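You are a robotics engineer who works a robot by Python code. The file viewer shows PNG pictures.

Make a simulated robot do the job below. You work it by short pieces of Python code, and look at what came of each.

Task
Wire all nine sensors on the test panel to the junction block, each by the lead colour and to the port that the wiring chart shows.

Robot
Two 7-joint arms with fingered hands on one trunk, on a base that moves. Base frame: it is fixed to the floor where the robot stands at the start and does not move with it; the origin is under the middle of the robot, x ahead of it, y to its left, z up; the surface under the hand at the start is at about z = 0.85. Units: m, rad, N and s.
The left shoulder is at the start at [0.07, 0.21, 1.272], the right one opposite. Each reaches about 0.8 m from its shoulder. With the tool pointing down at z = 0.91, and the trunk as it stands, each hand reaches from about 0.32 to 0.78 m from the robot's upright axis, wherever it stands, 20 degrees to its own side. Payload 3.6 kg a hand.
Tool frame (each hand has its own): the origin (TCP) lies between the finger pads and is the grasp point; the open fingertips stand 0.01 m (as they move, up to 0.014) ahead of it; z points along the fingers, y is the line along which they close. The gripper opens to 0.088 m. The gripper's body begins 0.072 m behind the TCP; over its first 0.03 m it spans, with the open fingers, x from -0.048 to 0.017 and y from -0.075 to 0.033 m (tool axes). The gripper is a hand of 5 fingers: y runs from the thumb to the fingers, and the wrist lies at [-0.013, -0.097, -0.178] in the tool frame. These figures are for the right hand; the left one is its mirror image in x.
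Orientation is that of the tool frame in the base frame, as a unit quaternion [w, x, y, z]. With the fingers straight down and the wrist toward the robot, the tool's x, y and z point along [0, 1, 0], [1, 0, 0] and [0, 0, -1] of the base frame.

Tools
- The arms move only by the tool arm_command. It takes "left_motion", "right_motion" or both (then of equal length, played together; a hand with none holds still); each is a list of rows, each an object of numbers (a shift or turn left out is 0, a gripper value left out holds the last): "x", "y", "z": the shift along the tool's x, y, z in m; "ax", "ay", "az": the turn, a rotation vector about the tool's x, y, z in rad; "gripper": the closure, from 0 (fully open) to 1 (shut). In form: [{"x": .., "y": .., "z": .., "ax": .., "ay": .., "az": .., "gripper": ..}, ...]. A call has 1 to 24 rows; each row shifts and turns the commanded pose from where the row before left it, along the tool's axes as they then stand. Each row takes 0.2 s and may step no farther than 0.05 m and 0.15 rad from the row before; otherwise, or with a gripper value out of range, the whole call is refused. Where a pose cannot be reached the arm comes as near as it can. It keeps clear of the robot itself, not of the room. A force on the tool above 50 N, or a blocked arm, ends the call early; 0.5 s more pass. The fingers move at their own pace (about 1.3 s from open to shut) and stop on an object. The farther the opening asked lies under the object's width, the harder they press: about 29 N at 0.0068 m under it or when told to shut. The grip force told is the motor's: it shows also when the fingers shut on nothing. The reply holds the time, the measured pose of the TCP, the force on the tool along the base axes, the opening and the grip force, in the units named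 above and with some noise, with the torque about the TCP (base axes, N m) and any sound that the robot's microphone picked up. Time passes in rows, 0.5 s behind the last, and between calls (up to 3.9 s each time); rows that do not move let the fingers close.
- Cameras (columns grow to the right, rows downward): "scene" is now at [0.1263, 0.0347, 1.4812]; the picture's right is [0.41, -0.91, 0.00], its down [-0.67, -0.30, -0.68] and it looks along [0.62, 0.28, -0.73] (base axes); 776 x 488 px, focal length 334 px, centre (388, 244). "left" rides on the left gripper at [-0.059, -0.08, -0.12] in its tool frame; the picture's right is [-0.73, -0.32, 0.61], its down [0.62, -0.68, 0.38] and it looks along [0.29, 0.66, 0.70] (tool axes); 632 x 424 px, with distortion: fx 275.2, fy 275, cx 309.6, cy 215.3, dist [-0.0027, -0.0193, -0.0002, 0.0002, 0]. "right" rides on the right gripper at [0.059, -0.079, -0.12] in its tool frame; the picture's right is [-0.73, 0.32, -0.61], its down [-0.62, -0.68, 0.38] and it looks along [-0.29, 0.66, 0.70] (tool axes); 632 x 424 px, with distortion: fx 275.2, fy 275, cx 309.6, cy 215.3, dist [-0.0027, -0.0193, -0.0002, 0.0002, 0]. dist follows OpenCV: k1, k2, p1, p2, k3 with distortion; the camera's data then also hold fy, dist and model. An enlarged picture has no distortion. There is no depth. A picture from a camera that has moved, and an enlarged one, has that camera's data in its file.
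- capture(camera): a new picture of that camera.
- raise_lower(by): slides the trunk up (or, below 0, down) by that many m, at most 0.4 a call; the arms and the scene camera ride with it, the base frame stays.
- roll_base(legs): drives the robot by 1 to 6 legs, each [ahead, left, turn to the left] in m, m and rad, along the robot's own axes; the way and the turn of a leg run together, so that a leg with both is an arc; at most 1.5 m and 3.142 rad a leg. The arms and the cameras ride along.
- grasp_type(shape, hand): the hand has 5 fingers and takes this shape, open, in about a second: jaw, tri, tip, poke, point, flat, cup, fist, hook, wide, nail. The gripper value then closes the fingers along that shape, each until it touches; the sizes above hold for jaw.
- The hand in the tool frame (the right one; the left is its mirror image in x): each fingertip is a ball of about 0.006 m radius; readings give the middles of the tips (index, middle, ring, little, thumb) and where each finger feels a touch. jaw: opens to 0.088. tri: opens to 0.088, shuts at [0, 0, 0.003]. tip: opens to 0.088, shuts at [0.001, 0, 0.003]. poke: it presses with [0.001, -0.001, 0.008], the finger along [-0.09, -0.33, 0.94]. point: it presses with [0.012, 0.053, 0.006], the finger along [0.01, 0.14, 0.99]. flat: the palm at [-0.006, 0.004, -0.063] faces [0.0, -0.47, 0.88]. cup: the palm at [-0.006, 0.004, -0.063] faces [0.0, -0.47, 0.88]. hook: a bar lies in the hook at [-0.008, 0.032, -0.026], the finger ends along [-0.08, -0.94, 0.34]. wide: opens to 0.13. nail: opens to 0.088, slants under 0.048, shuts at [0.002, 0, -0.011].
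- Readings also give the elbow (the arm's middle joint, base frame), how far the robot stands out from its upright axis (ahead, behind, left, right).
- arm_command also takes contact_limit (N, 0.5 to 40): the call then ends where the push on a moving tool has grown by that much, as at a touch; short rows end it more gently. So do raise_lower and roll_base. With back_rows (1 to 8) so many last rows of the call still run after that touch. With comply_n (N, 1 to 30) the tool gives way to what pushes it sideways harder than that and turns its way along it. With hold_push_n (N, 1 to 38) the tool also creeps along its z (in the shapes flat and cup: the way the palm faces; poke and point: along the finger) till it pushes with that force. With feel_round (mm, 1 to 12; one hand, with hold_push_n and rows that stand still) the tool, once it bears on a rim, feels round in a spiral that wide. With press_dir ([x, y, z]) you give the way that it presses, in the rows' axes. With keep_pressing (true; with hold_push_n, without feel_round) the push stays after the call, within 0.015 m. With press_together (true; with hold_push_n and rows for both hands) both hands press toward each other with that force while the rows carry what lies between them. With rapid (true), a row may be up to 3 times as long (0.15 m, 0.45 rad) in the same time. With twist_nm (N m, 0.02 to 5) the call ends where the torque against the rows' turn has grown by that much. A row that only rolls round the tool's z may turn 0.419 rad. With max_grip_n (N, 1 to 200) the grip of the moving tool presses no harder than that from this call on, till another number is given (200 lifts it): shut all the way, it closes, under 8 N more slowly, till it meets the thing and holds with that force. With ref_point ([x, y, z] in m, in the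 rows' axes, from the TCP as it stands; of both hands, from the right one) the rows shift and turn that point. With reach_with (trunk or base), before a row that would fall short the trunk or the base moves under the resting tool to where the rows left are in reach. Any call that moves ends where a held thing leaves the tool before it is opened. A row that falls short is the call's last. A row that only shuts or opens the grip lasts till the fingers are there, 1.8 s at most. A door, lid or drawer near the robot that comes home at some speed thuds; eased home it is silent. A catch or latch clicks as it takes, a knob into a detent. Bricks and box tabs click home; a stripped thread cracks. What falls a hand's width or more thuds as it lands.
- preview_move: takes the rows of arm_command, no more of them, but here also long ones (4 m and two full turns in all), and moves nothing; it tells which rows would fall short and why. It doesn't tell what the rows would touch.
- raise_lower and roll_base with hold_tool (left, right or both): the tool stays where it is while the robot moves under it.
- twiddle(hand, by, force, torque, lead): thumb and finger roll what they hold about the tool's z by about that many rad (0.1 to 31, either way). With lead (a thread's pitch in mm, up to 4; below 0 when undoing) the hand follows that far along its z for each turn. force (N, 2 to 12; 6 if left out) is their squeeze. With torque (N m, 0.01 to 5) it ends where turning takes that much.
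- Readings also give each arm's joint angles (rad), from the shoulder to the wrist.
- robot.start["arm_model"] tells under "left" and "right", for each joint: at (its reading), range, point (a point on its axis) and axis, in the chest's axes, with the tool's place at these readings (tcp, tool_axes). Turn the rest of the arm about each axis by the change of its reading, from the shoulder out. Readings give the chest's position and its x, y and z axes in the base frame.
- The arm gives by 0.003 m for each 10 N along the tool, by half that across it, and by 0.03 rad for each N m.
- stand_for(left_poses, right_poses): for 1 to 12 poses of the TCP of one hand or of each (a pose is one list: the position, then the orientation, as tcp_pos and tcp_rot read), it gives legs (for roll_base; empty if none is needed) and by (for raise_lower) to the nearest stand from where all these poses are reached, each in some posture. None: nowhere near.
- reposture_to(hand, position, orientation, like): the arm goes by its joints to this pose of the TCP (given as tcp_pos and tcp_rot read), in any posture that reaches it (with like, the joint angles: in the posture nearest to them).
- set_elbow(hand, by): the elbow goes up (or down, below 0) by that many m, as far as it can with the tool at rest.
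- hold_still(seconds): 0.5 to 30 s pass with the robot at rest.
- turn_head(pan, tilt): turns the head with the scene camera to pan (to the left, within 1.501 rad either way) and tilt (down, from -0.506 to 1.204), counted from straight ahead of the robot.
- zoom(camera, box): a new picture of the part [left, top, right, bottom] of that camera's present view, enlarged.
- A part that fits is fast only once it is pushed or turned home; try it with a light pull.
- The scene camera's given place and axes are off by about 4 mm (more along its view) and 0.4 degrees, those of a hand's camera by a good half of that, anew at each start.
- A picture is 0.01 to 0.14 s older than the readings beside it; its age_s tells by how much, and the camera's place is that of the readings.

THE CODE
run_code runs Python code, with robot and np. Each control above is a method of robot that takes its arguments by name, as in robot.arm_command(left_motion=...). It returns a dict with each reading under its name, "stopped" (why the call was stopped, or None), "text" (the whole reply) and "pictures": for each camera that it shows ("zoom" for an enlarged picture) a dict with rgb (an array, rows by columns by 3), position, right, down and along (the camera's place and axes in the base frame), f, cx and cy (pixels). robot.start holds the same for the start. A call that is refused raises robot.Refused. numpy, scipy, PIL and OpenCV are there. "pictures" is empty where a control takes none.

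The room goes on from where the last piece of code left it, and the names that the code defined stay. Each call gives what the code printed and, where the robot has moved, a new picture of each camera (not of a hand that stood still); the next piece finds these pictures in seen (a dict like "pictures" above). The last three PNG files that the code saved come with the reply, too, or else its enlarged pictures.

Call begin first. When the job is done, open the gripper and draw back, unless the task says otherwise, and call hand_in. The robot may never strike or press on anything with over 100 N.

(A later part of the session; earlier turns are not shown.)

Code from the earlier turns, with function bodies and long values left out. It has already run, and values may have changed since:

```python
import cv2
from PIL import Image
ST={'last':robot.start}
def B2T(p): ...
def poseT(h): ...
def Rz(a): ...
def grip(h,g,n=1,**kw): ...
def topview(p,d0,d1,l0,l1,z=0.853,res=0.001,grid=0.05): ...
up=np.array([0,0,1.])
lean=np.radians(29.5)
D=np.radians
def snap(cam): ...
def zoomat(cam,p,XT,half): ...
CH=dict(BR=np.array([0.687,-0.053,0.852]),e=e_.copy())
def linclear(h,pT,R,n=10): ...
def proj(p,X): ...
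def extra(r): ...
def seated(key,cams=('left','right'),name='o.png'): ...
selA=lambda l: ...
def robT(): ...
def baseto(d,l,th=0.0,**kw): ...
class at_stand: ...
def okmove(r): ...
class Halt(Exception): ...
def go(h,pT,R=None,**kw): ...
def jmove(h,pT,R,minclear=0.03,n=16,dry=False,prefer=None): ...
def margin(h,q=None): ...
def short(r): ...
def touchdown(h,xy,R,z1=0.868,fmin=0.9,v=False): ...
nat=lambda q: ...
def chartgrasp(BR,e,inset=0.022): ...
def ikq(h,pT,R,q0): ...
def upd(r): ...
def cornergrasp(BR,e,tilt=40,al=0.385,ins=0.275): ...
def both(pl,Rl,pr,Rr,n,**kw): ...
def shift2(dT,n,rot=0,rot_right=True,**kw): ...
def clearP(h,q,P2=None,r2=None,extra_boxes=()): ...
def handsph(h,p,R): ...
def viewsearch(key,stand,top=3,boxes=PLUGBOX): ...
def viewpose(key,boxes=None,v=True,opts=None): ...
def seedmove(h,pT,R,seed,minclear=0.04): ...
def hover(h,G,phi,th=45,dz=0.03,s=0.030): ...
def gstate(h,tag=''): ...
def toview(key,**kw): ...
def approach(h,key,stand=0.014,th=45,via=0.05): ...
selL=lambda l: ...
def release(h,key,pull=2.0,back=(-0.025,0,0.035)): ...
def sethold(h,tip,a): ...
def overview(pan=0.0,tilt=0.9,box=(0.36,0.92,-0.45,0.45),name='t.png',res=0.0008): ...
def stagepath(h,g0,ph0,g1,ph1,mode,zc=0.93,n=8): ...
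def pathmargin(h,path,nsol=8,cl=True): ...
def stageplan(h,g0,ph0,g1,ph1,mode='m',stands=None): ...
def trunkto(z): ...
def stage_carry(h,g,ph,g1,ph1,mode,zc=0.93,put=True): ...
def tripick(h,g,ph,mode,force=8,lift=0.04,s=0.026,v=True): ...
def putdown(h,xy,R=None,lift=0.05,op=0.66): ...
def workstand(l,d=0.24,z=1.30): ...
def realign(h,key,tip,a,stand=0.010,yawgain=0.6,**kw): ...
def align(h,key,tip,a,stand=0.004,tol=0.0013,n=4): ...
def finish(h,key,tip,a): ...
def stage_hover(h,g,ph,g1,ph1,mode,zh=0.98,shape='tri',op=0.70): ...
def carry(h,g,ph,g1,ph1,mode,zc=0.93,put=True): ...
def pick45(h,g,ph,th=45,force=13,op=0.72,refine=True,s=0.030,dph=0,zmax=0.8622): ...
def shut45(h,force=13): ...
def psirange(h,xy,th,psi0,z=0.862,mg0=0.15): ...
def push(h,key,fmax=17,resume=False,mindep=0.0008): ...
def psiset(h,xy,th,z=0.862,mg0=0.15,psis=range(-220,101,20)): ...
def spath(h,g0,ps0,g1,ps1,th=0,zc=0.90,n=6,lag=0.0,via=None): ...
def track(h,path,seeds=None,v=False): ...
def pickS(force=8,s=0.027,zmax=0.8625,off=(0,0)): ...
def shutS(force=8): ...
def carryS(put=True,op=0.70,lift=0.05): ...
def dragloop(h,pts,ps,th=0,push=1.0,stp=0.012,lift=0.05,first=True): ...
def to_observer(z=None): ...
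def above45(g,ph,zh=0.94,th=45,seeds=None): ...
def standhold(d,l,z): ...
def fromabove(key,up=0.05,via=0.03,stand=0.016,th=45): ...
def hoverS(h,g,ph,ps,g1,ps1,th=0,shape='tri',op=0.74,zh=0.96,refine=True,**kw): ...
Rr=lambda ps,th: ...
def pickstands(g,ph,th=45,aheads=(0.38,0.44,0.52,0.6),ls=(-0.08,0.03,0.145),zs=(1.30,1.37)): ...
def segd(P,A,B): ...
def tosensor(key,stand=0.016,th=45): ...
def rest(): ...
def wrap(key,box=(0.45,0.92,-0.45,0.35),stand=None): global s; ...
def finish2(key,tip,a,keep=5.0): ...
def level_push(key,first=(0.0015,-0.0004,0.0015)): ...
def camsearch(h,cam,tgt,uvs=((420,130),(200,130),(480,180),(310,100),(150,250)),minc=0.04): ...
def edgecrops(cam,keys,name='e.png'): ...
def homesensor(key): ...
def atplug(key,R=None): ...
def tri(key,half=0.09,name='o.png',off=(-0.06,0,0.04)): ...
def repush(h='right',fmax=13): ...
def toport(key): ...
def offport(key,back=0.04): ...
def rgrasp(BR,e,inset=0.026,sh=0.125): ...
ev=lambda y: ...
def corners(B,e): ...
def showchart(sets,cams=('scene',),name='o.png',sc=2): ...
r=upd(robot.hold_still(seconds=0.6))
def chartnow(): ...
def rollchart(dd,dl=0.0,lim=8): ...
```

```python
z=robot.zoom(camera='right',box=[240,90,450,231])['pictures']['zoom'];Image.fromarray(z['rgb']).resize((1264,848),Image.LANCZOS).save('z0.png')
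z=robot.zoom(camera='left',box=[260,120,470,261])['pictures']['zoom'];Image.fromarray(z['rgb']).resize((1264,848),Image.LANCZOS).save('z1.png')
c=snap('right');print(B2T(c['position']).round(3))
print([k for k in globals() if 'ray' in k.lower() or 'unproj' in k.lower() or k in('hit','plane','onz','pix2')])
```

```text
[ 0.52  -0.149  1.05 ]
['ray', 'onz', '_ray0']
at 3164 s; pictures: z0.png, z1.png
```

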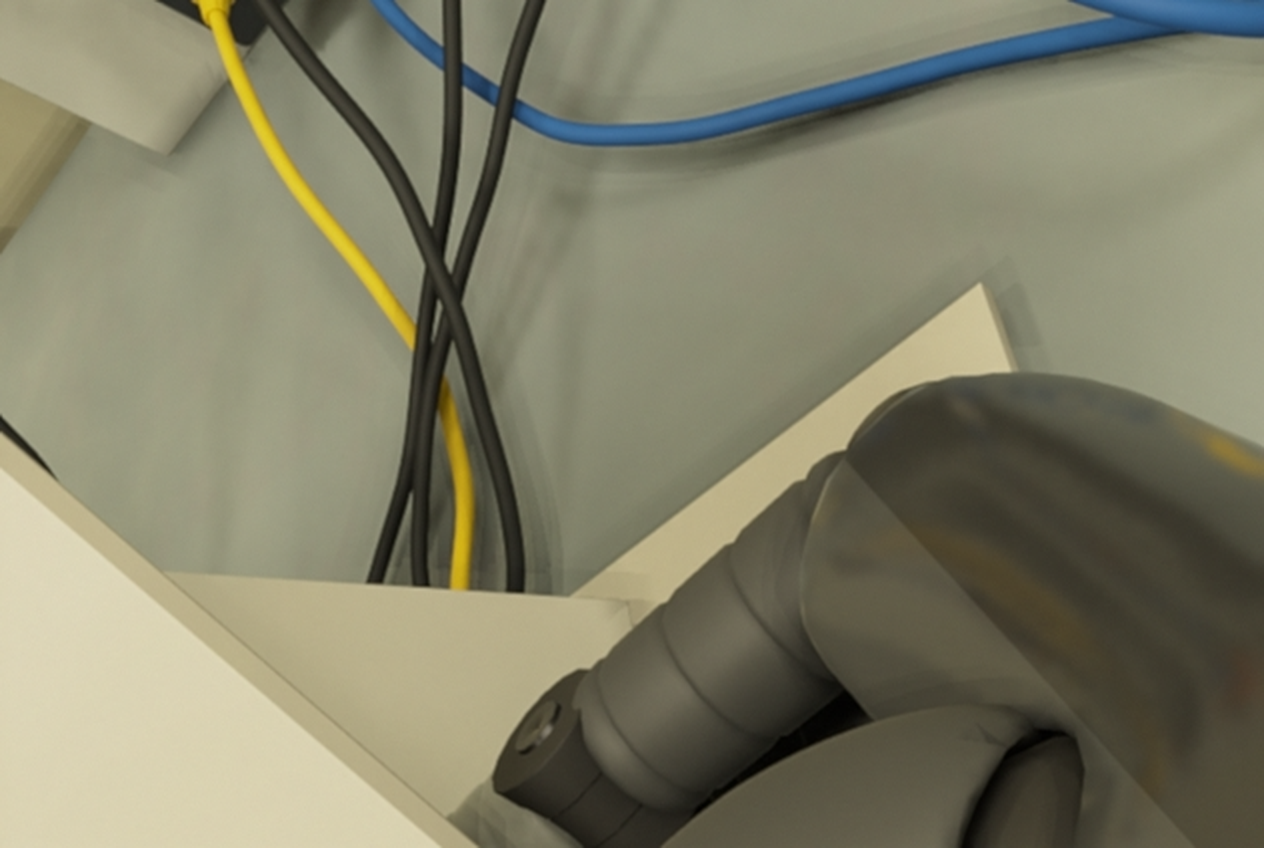

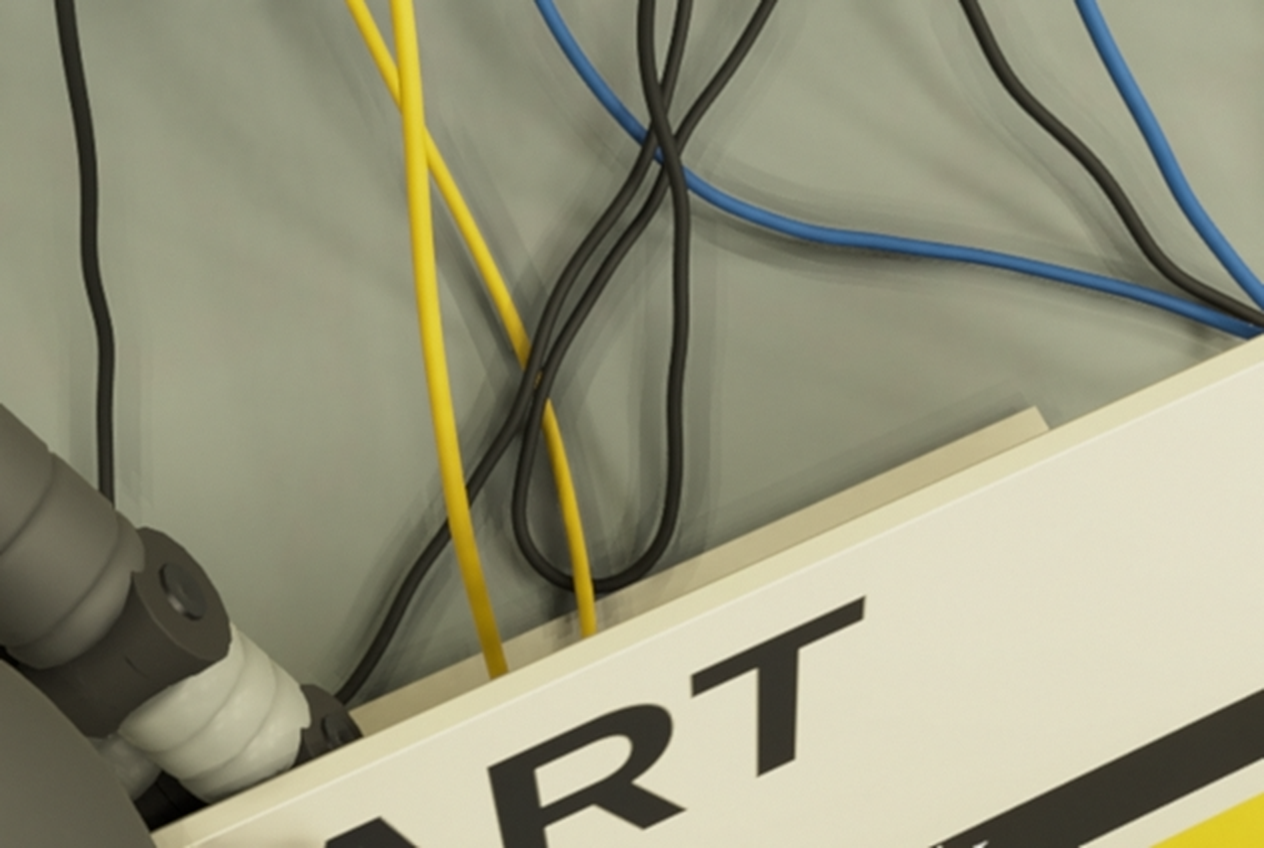

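```python
shift2(np.array([0.0,0.0,0.0]),4,rot=D(4),contact_limit=8)
rollchart(0.04,lim=6);rollchart(0.04,lim=6)
z=robot.zoom(camera='left',box=[200,20,560,261])['pictures']['zoom'];Image.fromarray(z['rgb']).resize((1264,848),Image.LANCZOS).save('z1.png')
```

```text
L [0.6185 0.1835 1.0973] [ 0.  -2.5  1.8] R [ 0.5611 -0.0281  0.9622] [ 0.6  1.8 -0.3] 0.43 0.49
base [0.1705 0.1455 0.004 ] None {}
L [0.6577 0.1838 1.0984] [-2.1 -0.2  2. ] R [ 0.6    -0.0264  0.9628] [-0.1  0.4  2.5]
chart BR [ 0.54  -0.058] yaw 5.5
base [0.2146 0.1485 0.004 ] None {}
L [0.6994 0.1858 1.0987] [-0.6 -0.1 -0.4] R [ 0.6407 -0.0267  0.9635] [-0.1  0.2  1. ]
chart BR [ 0.581 -0.059] yaw 5.4
at 3171 s; pictures: scene, right, left, z1.png
```

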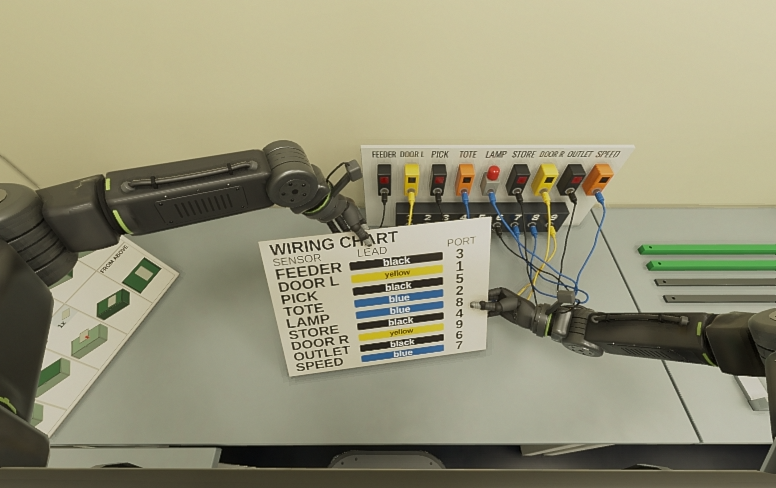

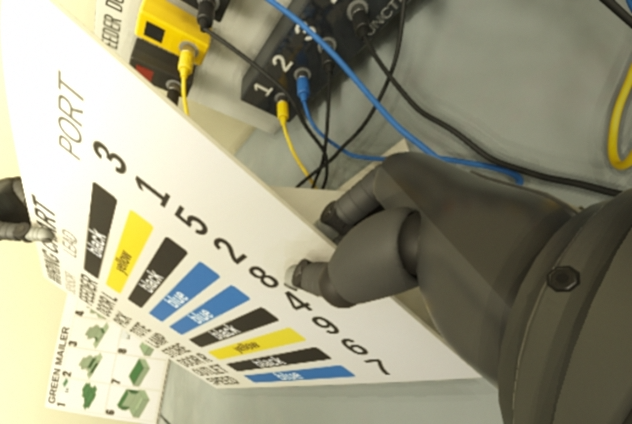

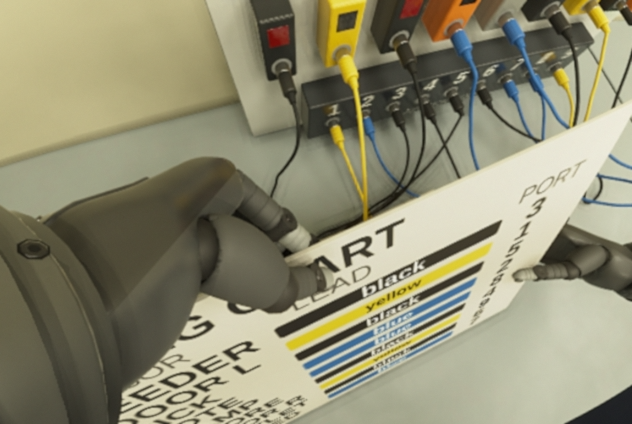

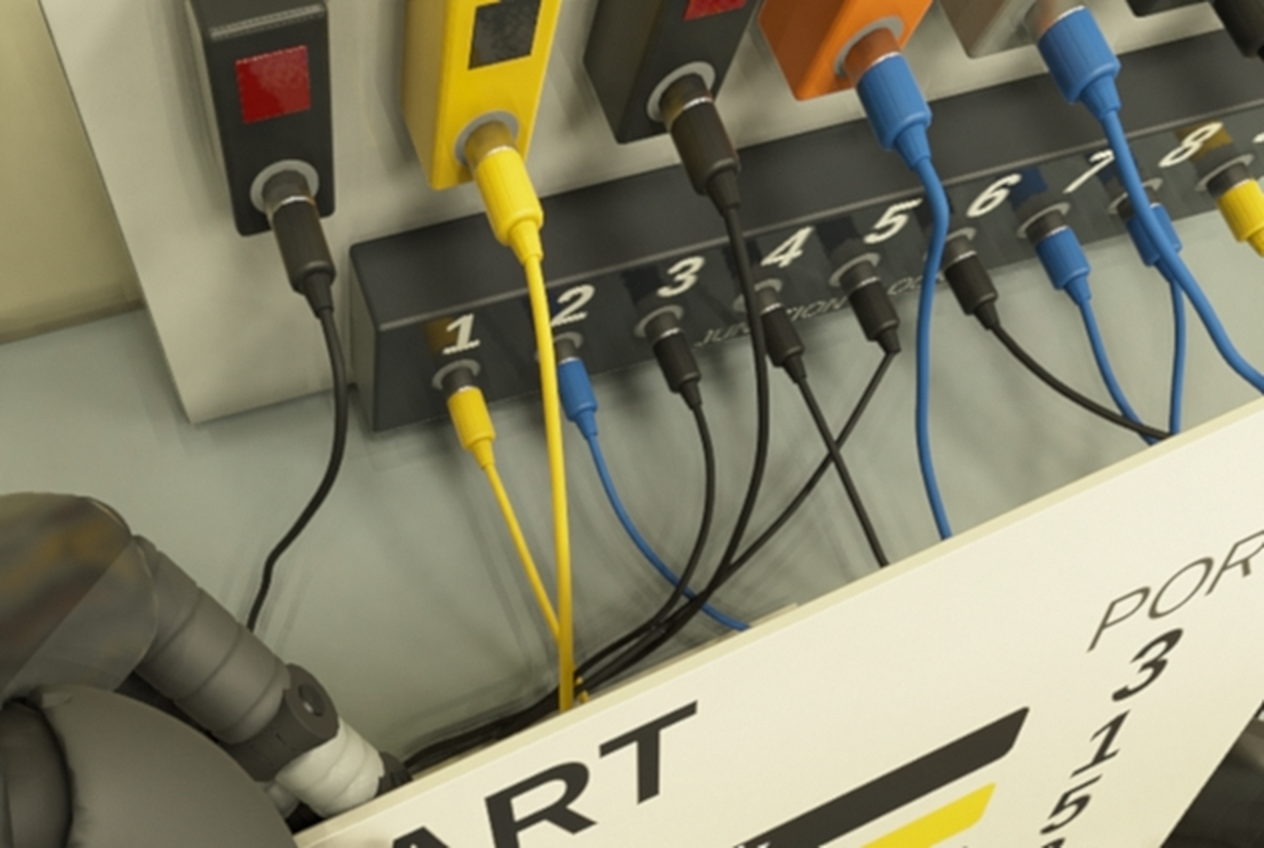

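```python
def chartmap(name='t.png'):
    s=snap('scene');box=(0.50,0.76,-0.14,0.42);res=0.0005
    t=topview(s,*box,z=0.852,res=res,grid=0).copy()
    for X in ([0.68,-0.06],[0.60,0.33],[0.63,0.14]):
        z=zoomat('scene',s,[*X,0.852],0.16)
        if z is None: continue
        u=topview(z,*box,z=0.852,res=res,grid=0);m=cv2.erode((u.sum(2)>0).astype(np.uint8),np.ones((7,7),np.uint8))>0;t[m]=u[m]
    px=lambda d,l:(int(round((box[3]-l)/res)),int(round((box[1]-d)/res)))
    for d,l in ((0.690,-0.066),(0.595,0.342)):
        cv2.circle(t,px(d,l),4,(0,0,255),-1);cv2.circle(t,px(d,l),int(0.05/res),(0,0,255),1);cv2.circle(t,px(d,l),int(0.025/res),(0,160,0),1)
    cv2.line(t,px(0.690,-0.066),px(0.595,0.342),(0,0,255),1)
    Image.fromarray(t).save(name)
rollchart(0.04,lim=6)
chartmap()
z=robot.zoom(camera='left',box=[200,20,560,261])['pictures']['zoom'];Image.fromarray(z['rgb']).resize((1264,848),Image.LANCZOS).save('z1.png')
```

```text
base [0.2538 0.1494 0.004 ] None {}
L [0.7399 0.1854 1.0988] [-0.8 -0.5 -0.5] R [ 0.6819 -0.0271  0.9635] [0.2 0.7 1.4]
chart BR [ 0.622 -0.059] yaw 5.6
at 3173 s; pictures: scene, right, left, t.png, z1.png
```

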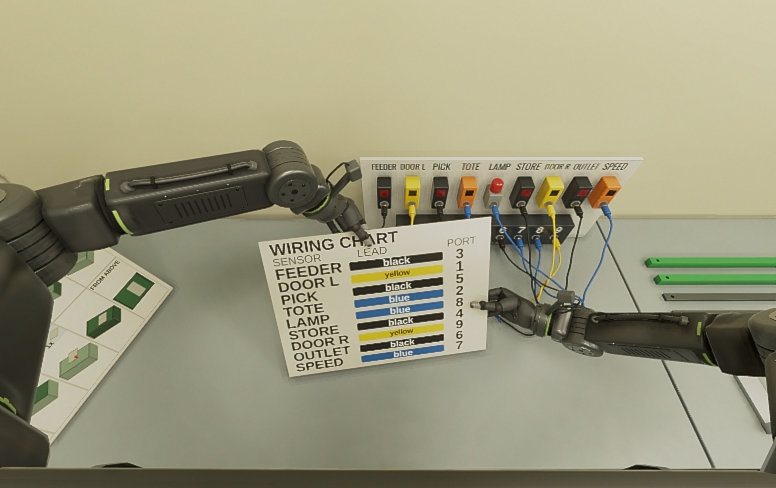

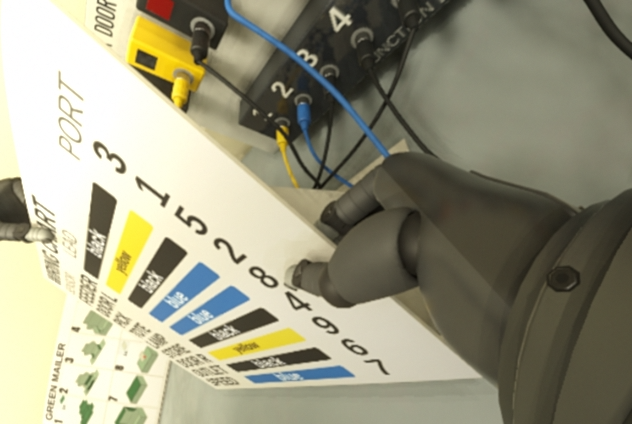

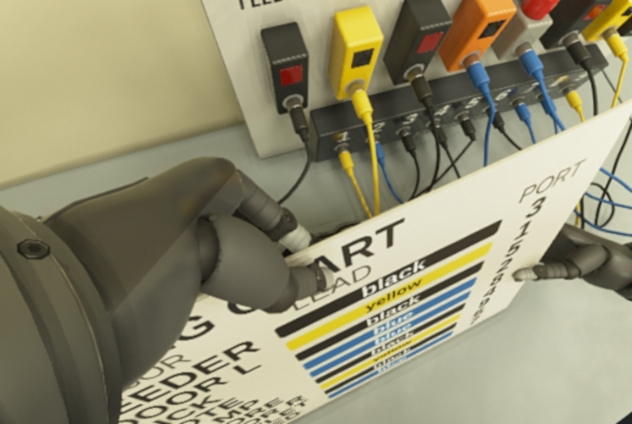

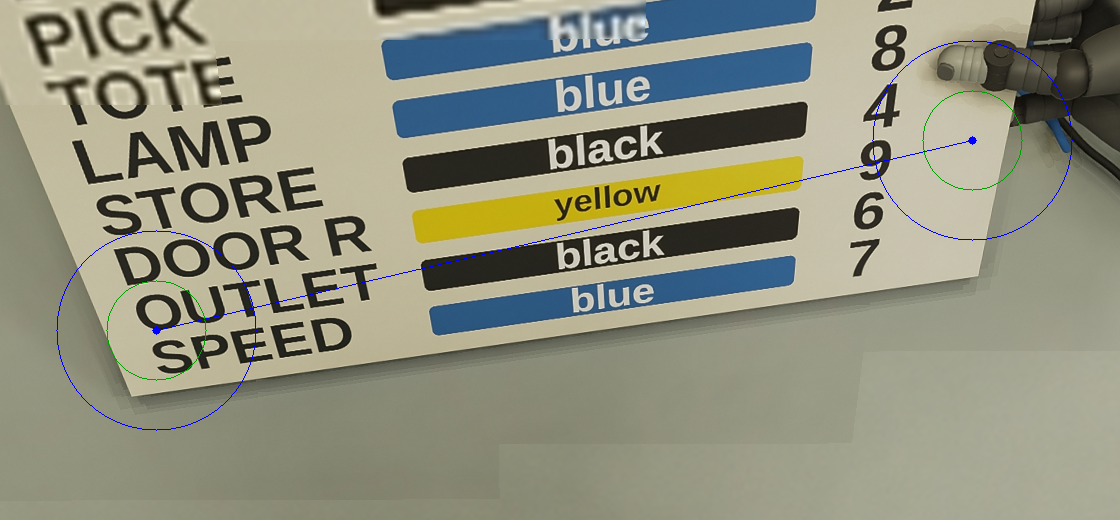

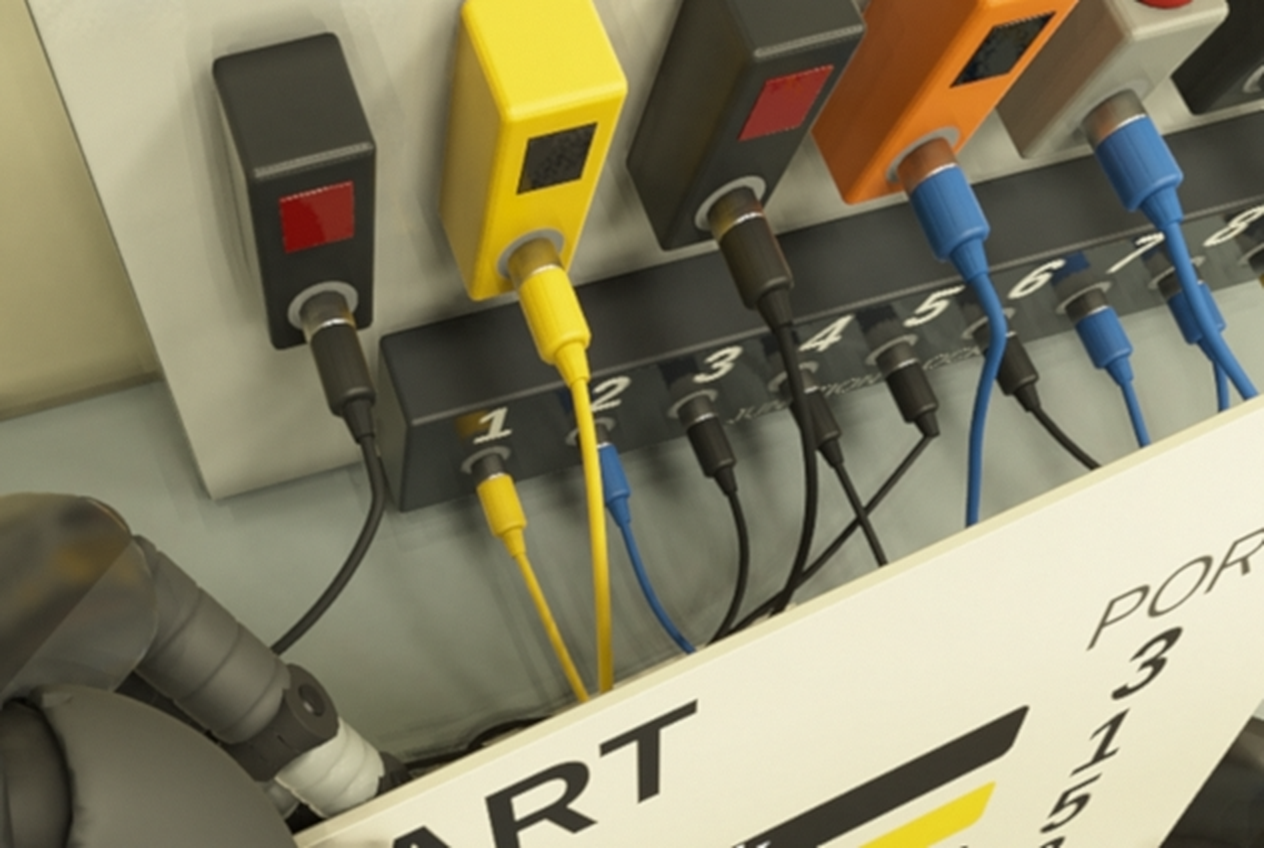

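```python
shift2(np.array([0.008,0.002,0.0]),4,rot=D(2),contact_limit=8)
rollchart(0.036,lim=6)
chartmap()
z=robot.zoom(camera='left',box=[200,20,560,261])['pictures']['zoom'];Image.fromarray(z['rgb']).resize((1264,848),Image.LANCZOS).save('z1.png')
z=robot.zoom(camera='right',box=[180,20,520,248])['pictures']['zoom'];Image.fromarray(z['rgb']).resize((1264,848),Image.LANCZOS).save('z0.png')
```

```text
L [0.7408 0.19   1.0985] [ 0.4  1.6 -1.1] R [ 0.6928 -0.0249  0.9644] [-1.  -1.4 -0.2] 0.42 0.47
base [ 0.2906  0.1488 -0.003 ] None {}
L [0.7777 0.1899 1.0987] [-0.   0.6 -0. ] R [ 0.7271 -0.0251  0.9642] [ 0.  -0.9 -0.5]
chart BR [ 0.668 -0.059] yaw 7.6
at 3178 s; pictures: scene, right, left, t.png, z1.png, z0.png
```

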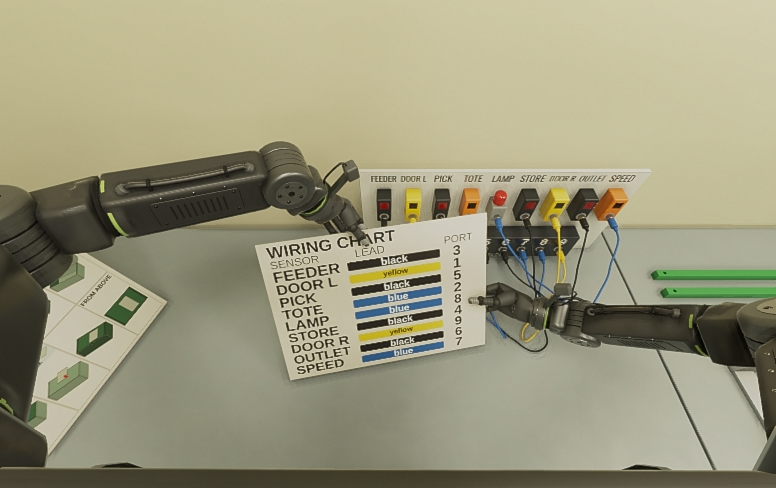

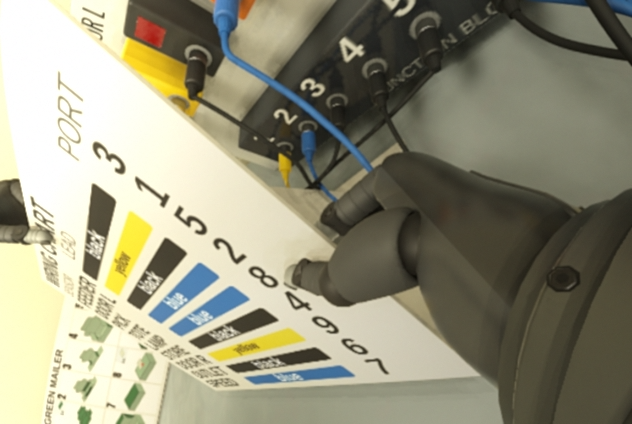

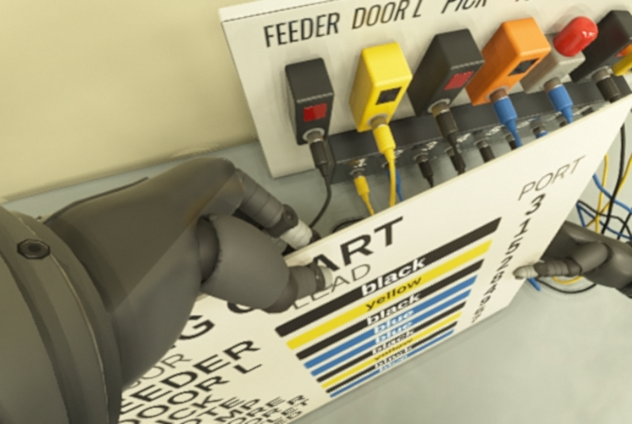

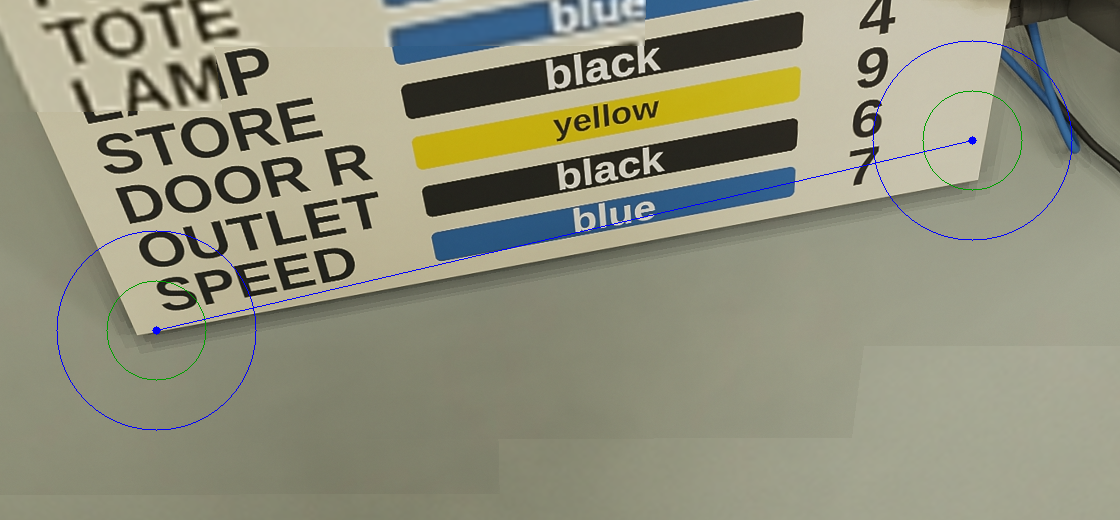

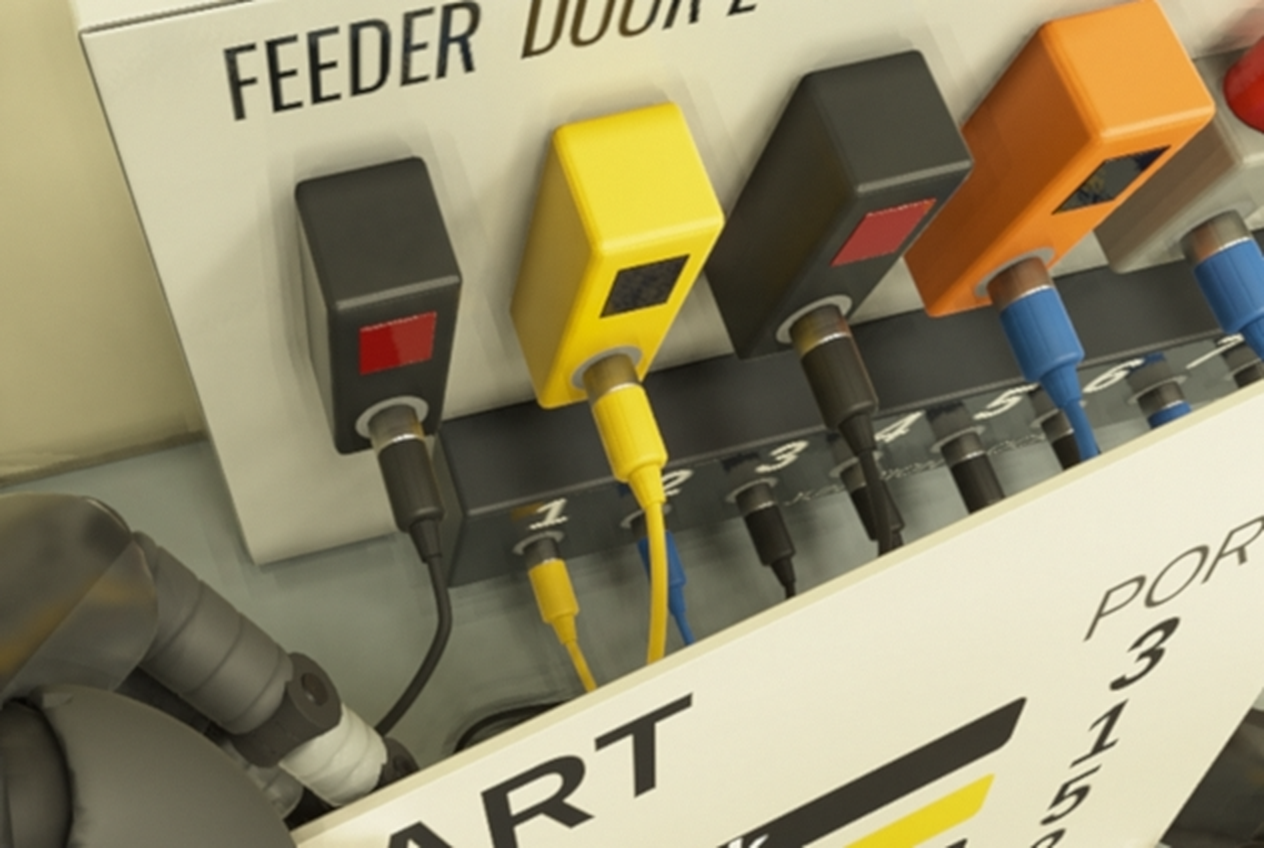

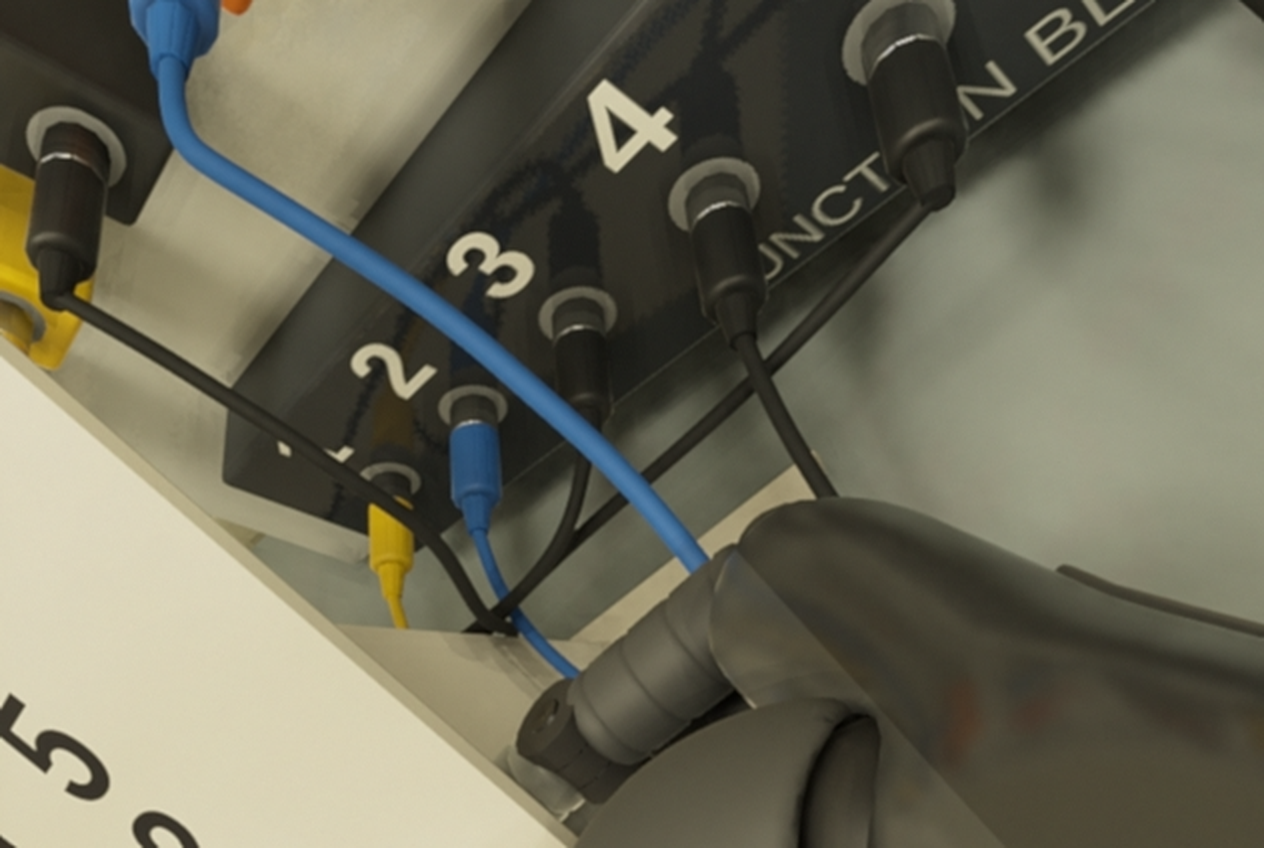

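```python
shift2(np.array([-0.002,0,-0.003]),3,contact_limit=6)
r=upd(robot.arm_command(left_motion=[dict(gripper=1.0)]*4,right_motion=[dict(gripper=1.0)]*4,max_grip_n=4))
r=upd(robot.arm_command(left_motion=[dict(gripper=0.85)]*3+[dict(gripper=0.68)]*4,right_motion=[dict(gripper=0.85)]*3+[dict(gripper=0.7)]*4))
r=upd(robot.hold_still(seconds=1.0))
for h in ('left','right'): print(h,poseT(h)[0],B2T(r[h+'_mean force']).round(1),r[h+'_width'],r.get(h+'_touch'),r.get('heard'))
chartmap()
```

```text
t=3179.6 stop=stopped in row 3 (left hand): the force on the tool changed by as much as was asked; the commanded pose now lies on the row's line, as far along as the tool got
 left T=[0.7753 0.1896 1.0984] F=[-1.7 -0.4  0.8] w=0.0 g=14.9 q=[1.309, 0.705, -1.588, 1.829, 1.262, -0.993, 1.576]
 right T=[ 0.7254 -0.0239  0.9607] F=[1.3 0.  1.5] w=0.0 g=22.0 q=[0.965, 0.887, -2.091, 1.312, 0.726, 0.789, 2.286]
  left_touch: [[-0.0067, -0.0015, 0.0045], [0.0087, -0.0016, 0.0004], [0.023, -0.0021, 0.0005], [0.0355, -0.0031, -0.0108], [-0.0002, -0.0036, 0.0021]]
  right_touch: [[0.0054, 0.0003, 0.0023], [-0.0083, -0.0001, 0.0022], [-0.0223, -0.001, -0.0001], [-0.0349, -0.0002, -0.0101], [0.0002, -0.0039, 0.0025]]
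  left joints allow a turn about the tool's z of: [2.094, -1.571]
  right joints allow a turn about the tool's z of: [0.524, -0.873]
  stopped in row 3 (left hand): the force on the tool changed by as much as was asked; the commanded pose now lies on the row's line, as far along as the tool got
Traceback (most recent call last):
  File "code278", line 1, in <module>
    shift2(np.array([-0.002,0,-0.003]),3,contact_limit=6)
    ~~~~~~^^^^^^^^^^^^^^^^^^^^^^^^^^^^^^^^^^^^^^^^^^^^^^^
  File "code77", line 11, in shift2
    both(pr+Q@(pl-pr)+dT,Q@Rl,pr+dT,Q@Rr if rot_right else Rr,n,**kw)
    ~~~~^^^^^^^^^^^^^^^^^^^^^^^^^^^^^^^^^^^^^^^^^^^^^^^^^^^^^^^^^^^^^
  File "code77", line 7, in both
    if r['stopped'] or short(r): brief(r);raise Halt('both stopped')
                                          ^^^^^^^^^^^^^^^^^^^^^^^^^^
Halt: both stopped
at 3180 s; pictures: scene
```

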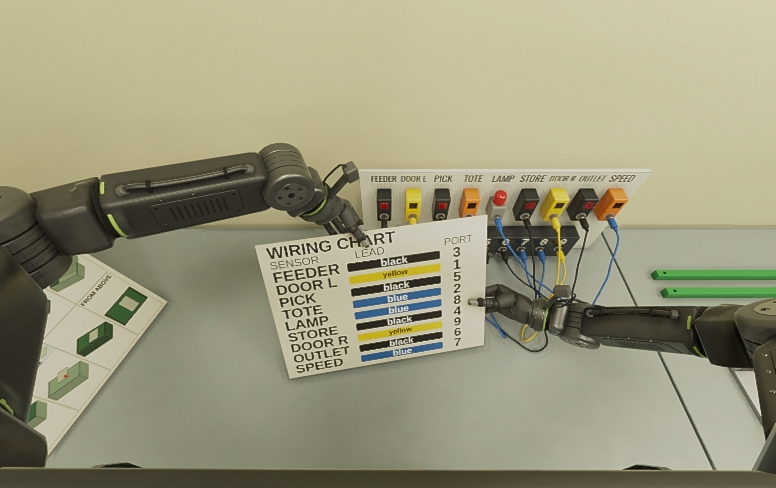

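```python
r=upd(robot.arm_command(left_motion=[dict(gripper=1.0)]*4,right_motion=[dict(gripper=1.0)]*4,max_grip_n=4))
r=upd(robot.arm_command(left_motion=[dict(gripper=0.85)]*3+[dict(gripper=0.68)]*4,right_motion=[dict(gripper=0.85)]*3+[dict(gripper=0.7)]*4));print(r.get('heard'),r['stopped'])
r=upd(robot.hold_still(seconds=1.0))
for h in ('left','right'): print(h,poseT(h)[0],B2T(r[h+'_mean force']).round(1),r[h+'_width'],r.get(h+'_touch'),r.get('heard'))
chartmap()
```

```text
None None
left [0.7754 0.1899 1.0981] [ 0.3  0.  -0.1] 0.0283 None None
right [ 0.7261 -0.0242  0.9612] [ 0.  -0.2 -0.1] 0.0241 None None
at 3186 s; pictures: scene, right, left, t.png
```

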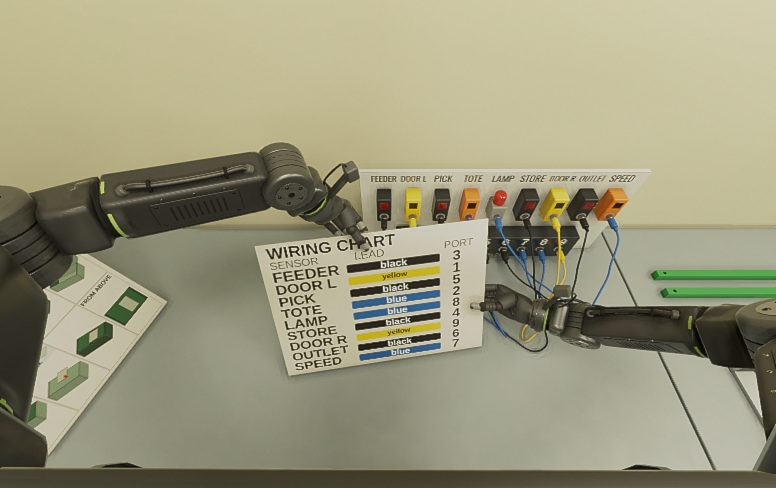

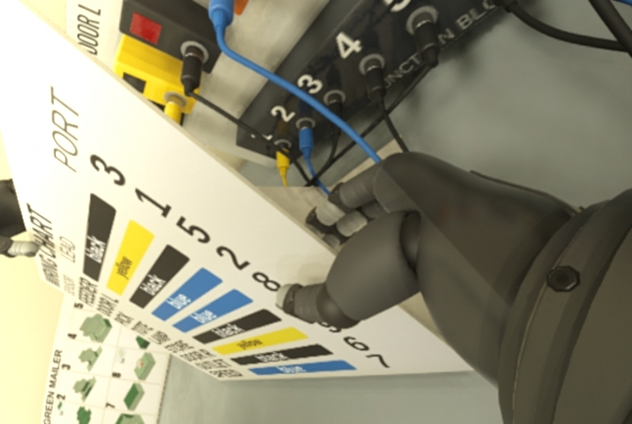

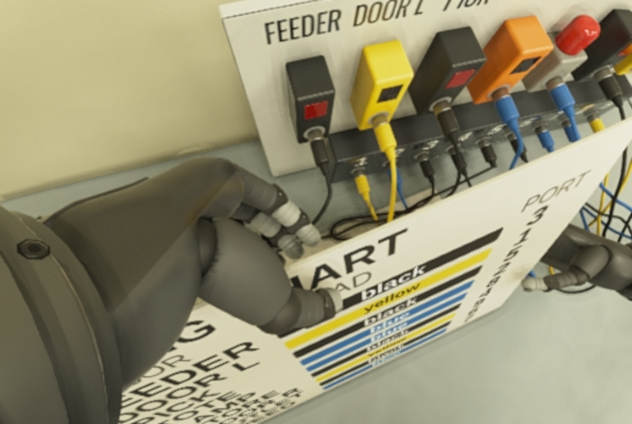

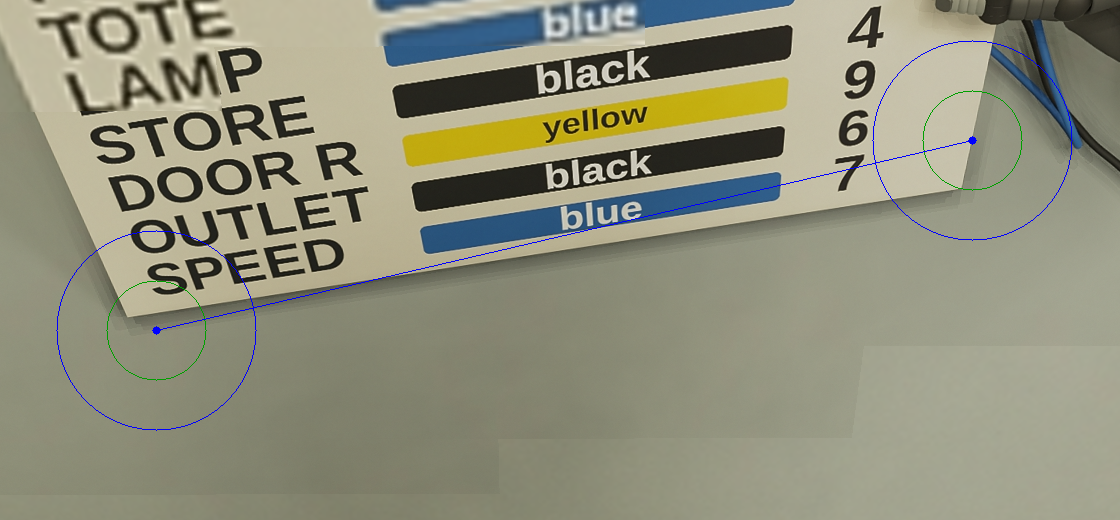

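```python
CH['BR']=np.array([0.665,-0.061,0.852]);CH['e']=ev(8.6);e=CH['e'];n=np.array([-e[1],e[0],0]);s=np.sin(lean)*n+np.cos(lean)*up
p,R=poseT('left');print(linclear('left',p+0.05*s,R));go('left',p+0.05*s,R,step=0.006,contact_limit=2.5)
go('left',p+0.05*s+[-0.08,0.03,0.07],R,step=0.015)
p,R=poseT('right');print(linclear('right',p+0.052*e,R));go('right',p+0.052*e,R,step=0.006,contact_limit=2.5)
tg=p+0.075*e+[-0.08,0,0.07];print(linclear('right',tg,R));go('right',tg,R,step=0.008,contact_limit=2.5)
r=upd(robot.hold_still(seconds=0.5));chartmap()
```

```text
((0.01, 'chart'), np.float64(0.4), np.float64(0.0), array([ 1.45,  0.69, -1.62,  1.76,  1.42, -1.02,  1.5 ]))
((0.01, 'chart'), np.float64(0.46), np.float64(0.0), array([ 0.8 ,  0.94, -1.81,  1.15,  0.4 ,  0.88,  2.54]))
((0.055, 'chart'), np.float64(0.48), np.float64(0.0), array([ 0.72,  1.31, -1.69,  1.64,  0.31,  0.75,  2.51]))
at 3198 s; pictures: scene, right, left, t.png
```

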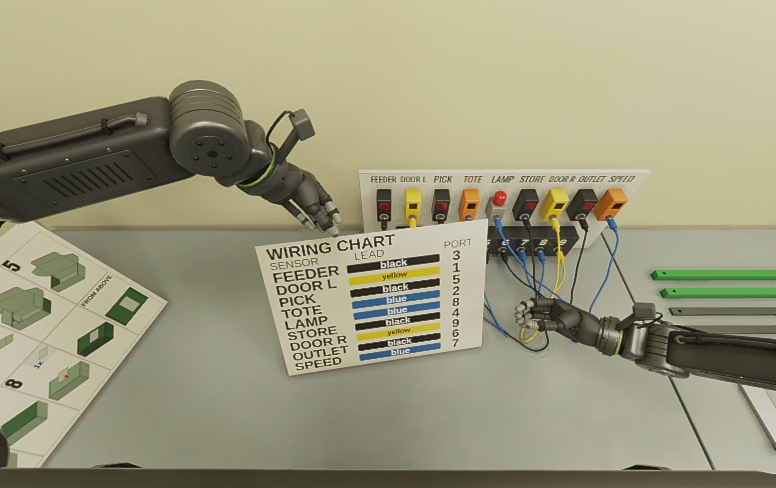

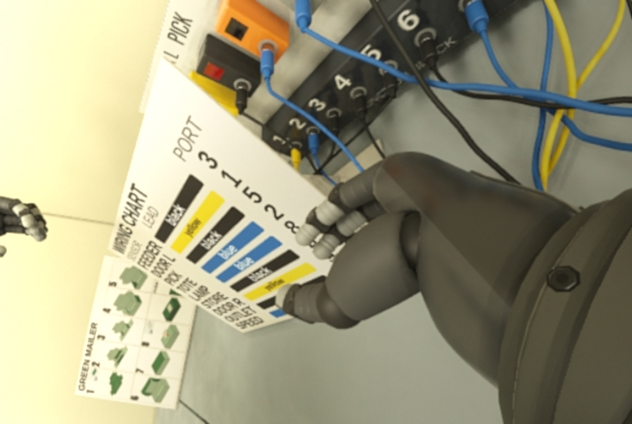

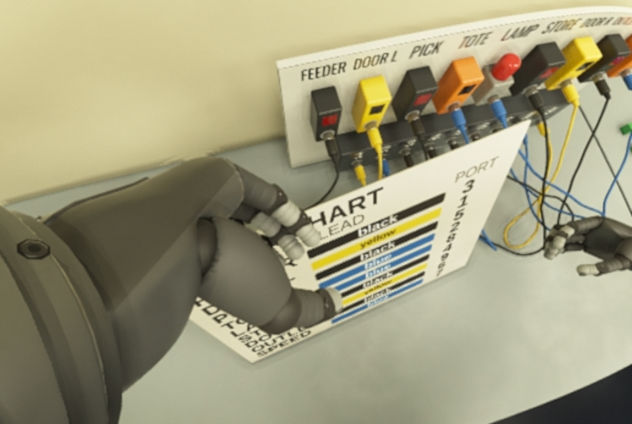

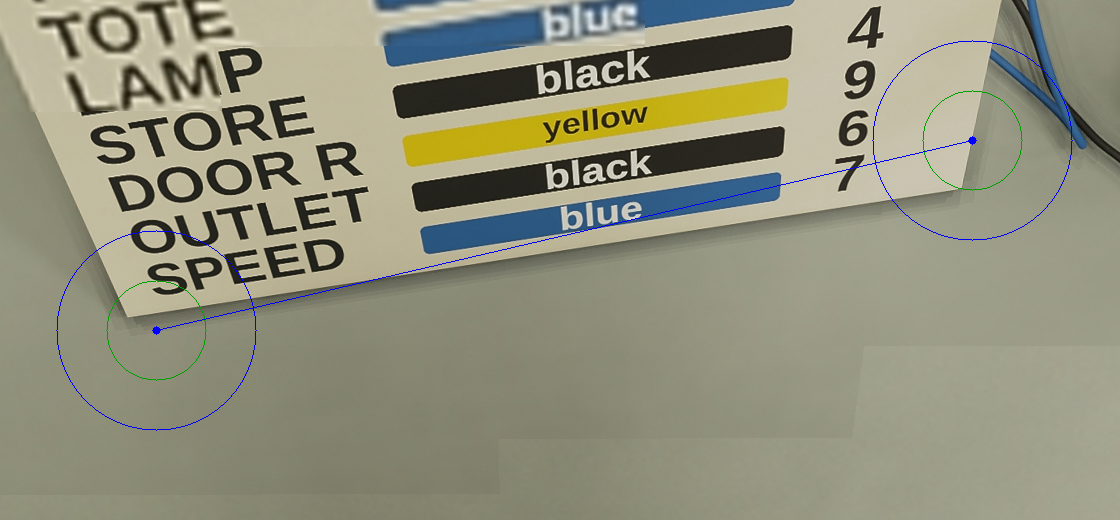

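```python
p,R=poseT('left');tg=np.array([0.66,0.36,1.28]);print(linclear('left',tg,R));go('left',tg,R,step=0.03)
p,R=poseT('right');tg=np.array([0.66,-0.24,1.22]);print(linclear('right',tg,R));go('right',tg,R,step=0.02)
upd(robot.grasp_type(shape='tip',hand='right'));grip('right',0.68,1)
p,R,q=ST['edgepose'];p1=p+[0,0.02,0.075]
seedmove('right',p1,R,q,minclear=0.05);upd(robot.hold_still(seconds=0.8))
edgecrops('right',['p4','p5','p6','p7','p8','p9','TOTE','LAMP','STORE','DOOR R','OUTLET','SPEED'],'e.png')
cl=linclear('right',p1+[0,0.17,0],R);print(cl)
if cl[0][0]>0.04 and cl[1]>0.1:
    go('right',p1+[0,0.17,0],R,step=0.02);upd(robot.hold_still(seconds=0.8))
    edgecrops('right',['p1','p2','p3','p4','p5','p6','FEEDER','DOOR L','PICK','TOTE','LAMP','STORE'],'f.png')
```

```text
((0.095, 'chart'), np.float64(0.12), np.float64(0.0), array([ 1.78,  1.42, -1.52,  2.28,  1.82, -1.29,  1.29]))
((0.099, 'chart'), np.float64(0.16), np.float64(0.0), array([-0.36,  2.03, -0.63,  1.65,  0.57,  1.25,  2.66]))
seedmove right [ 1.77  1.02 -1.9   1.48 -1.32  1.27 -0.13] 0.0 0.14 (0.083, 'wall')
  -> [ 1.7   1.04 -1.8   1.5  -1.36  1.31 -0.12] None
((0.063, 'chart'), np.float64(0.15), np.float64(0.0), array([ 1.78,  0.71, -1.91,  1.61, -1.36,  1.17,  0.31]))
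at 3213 s; pictures: scene, right, left, e.png, f.png
```

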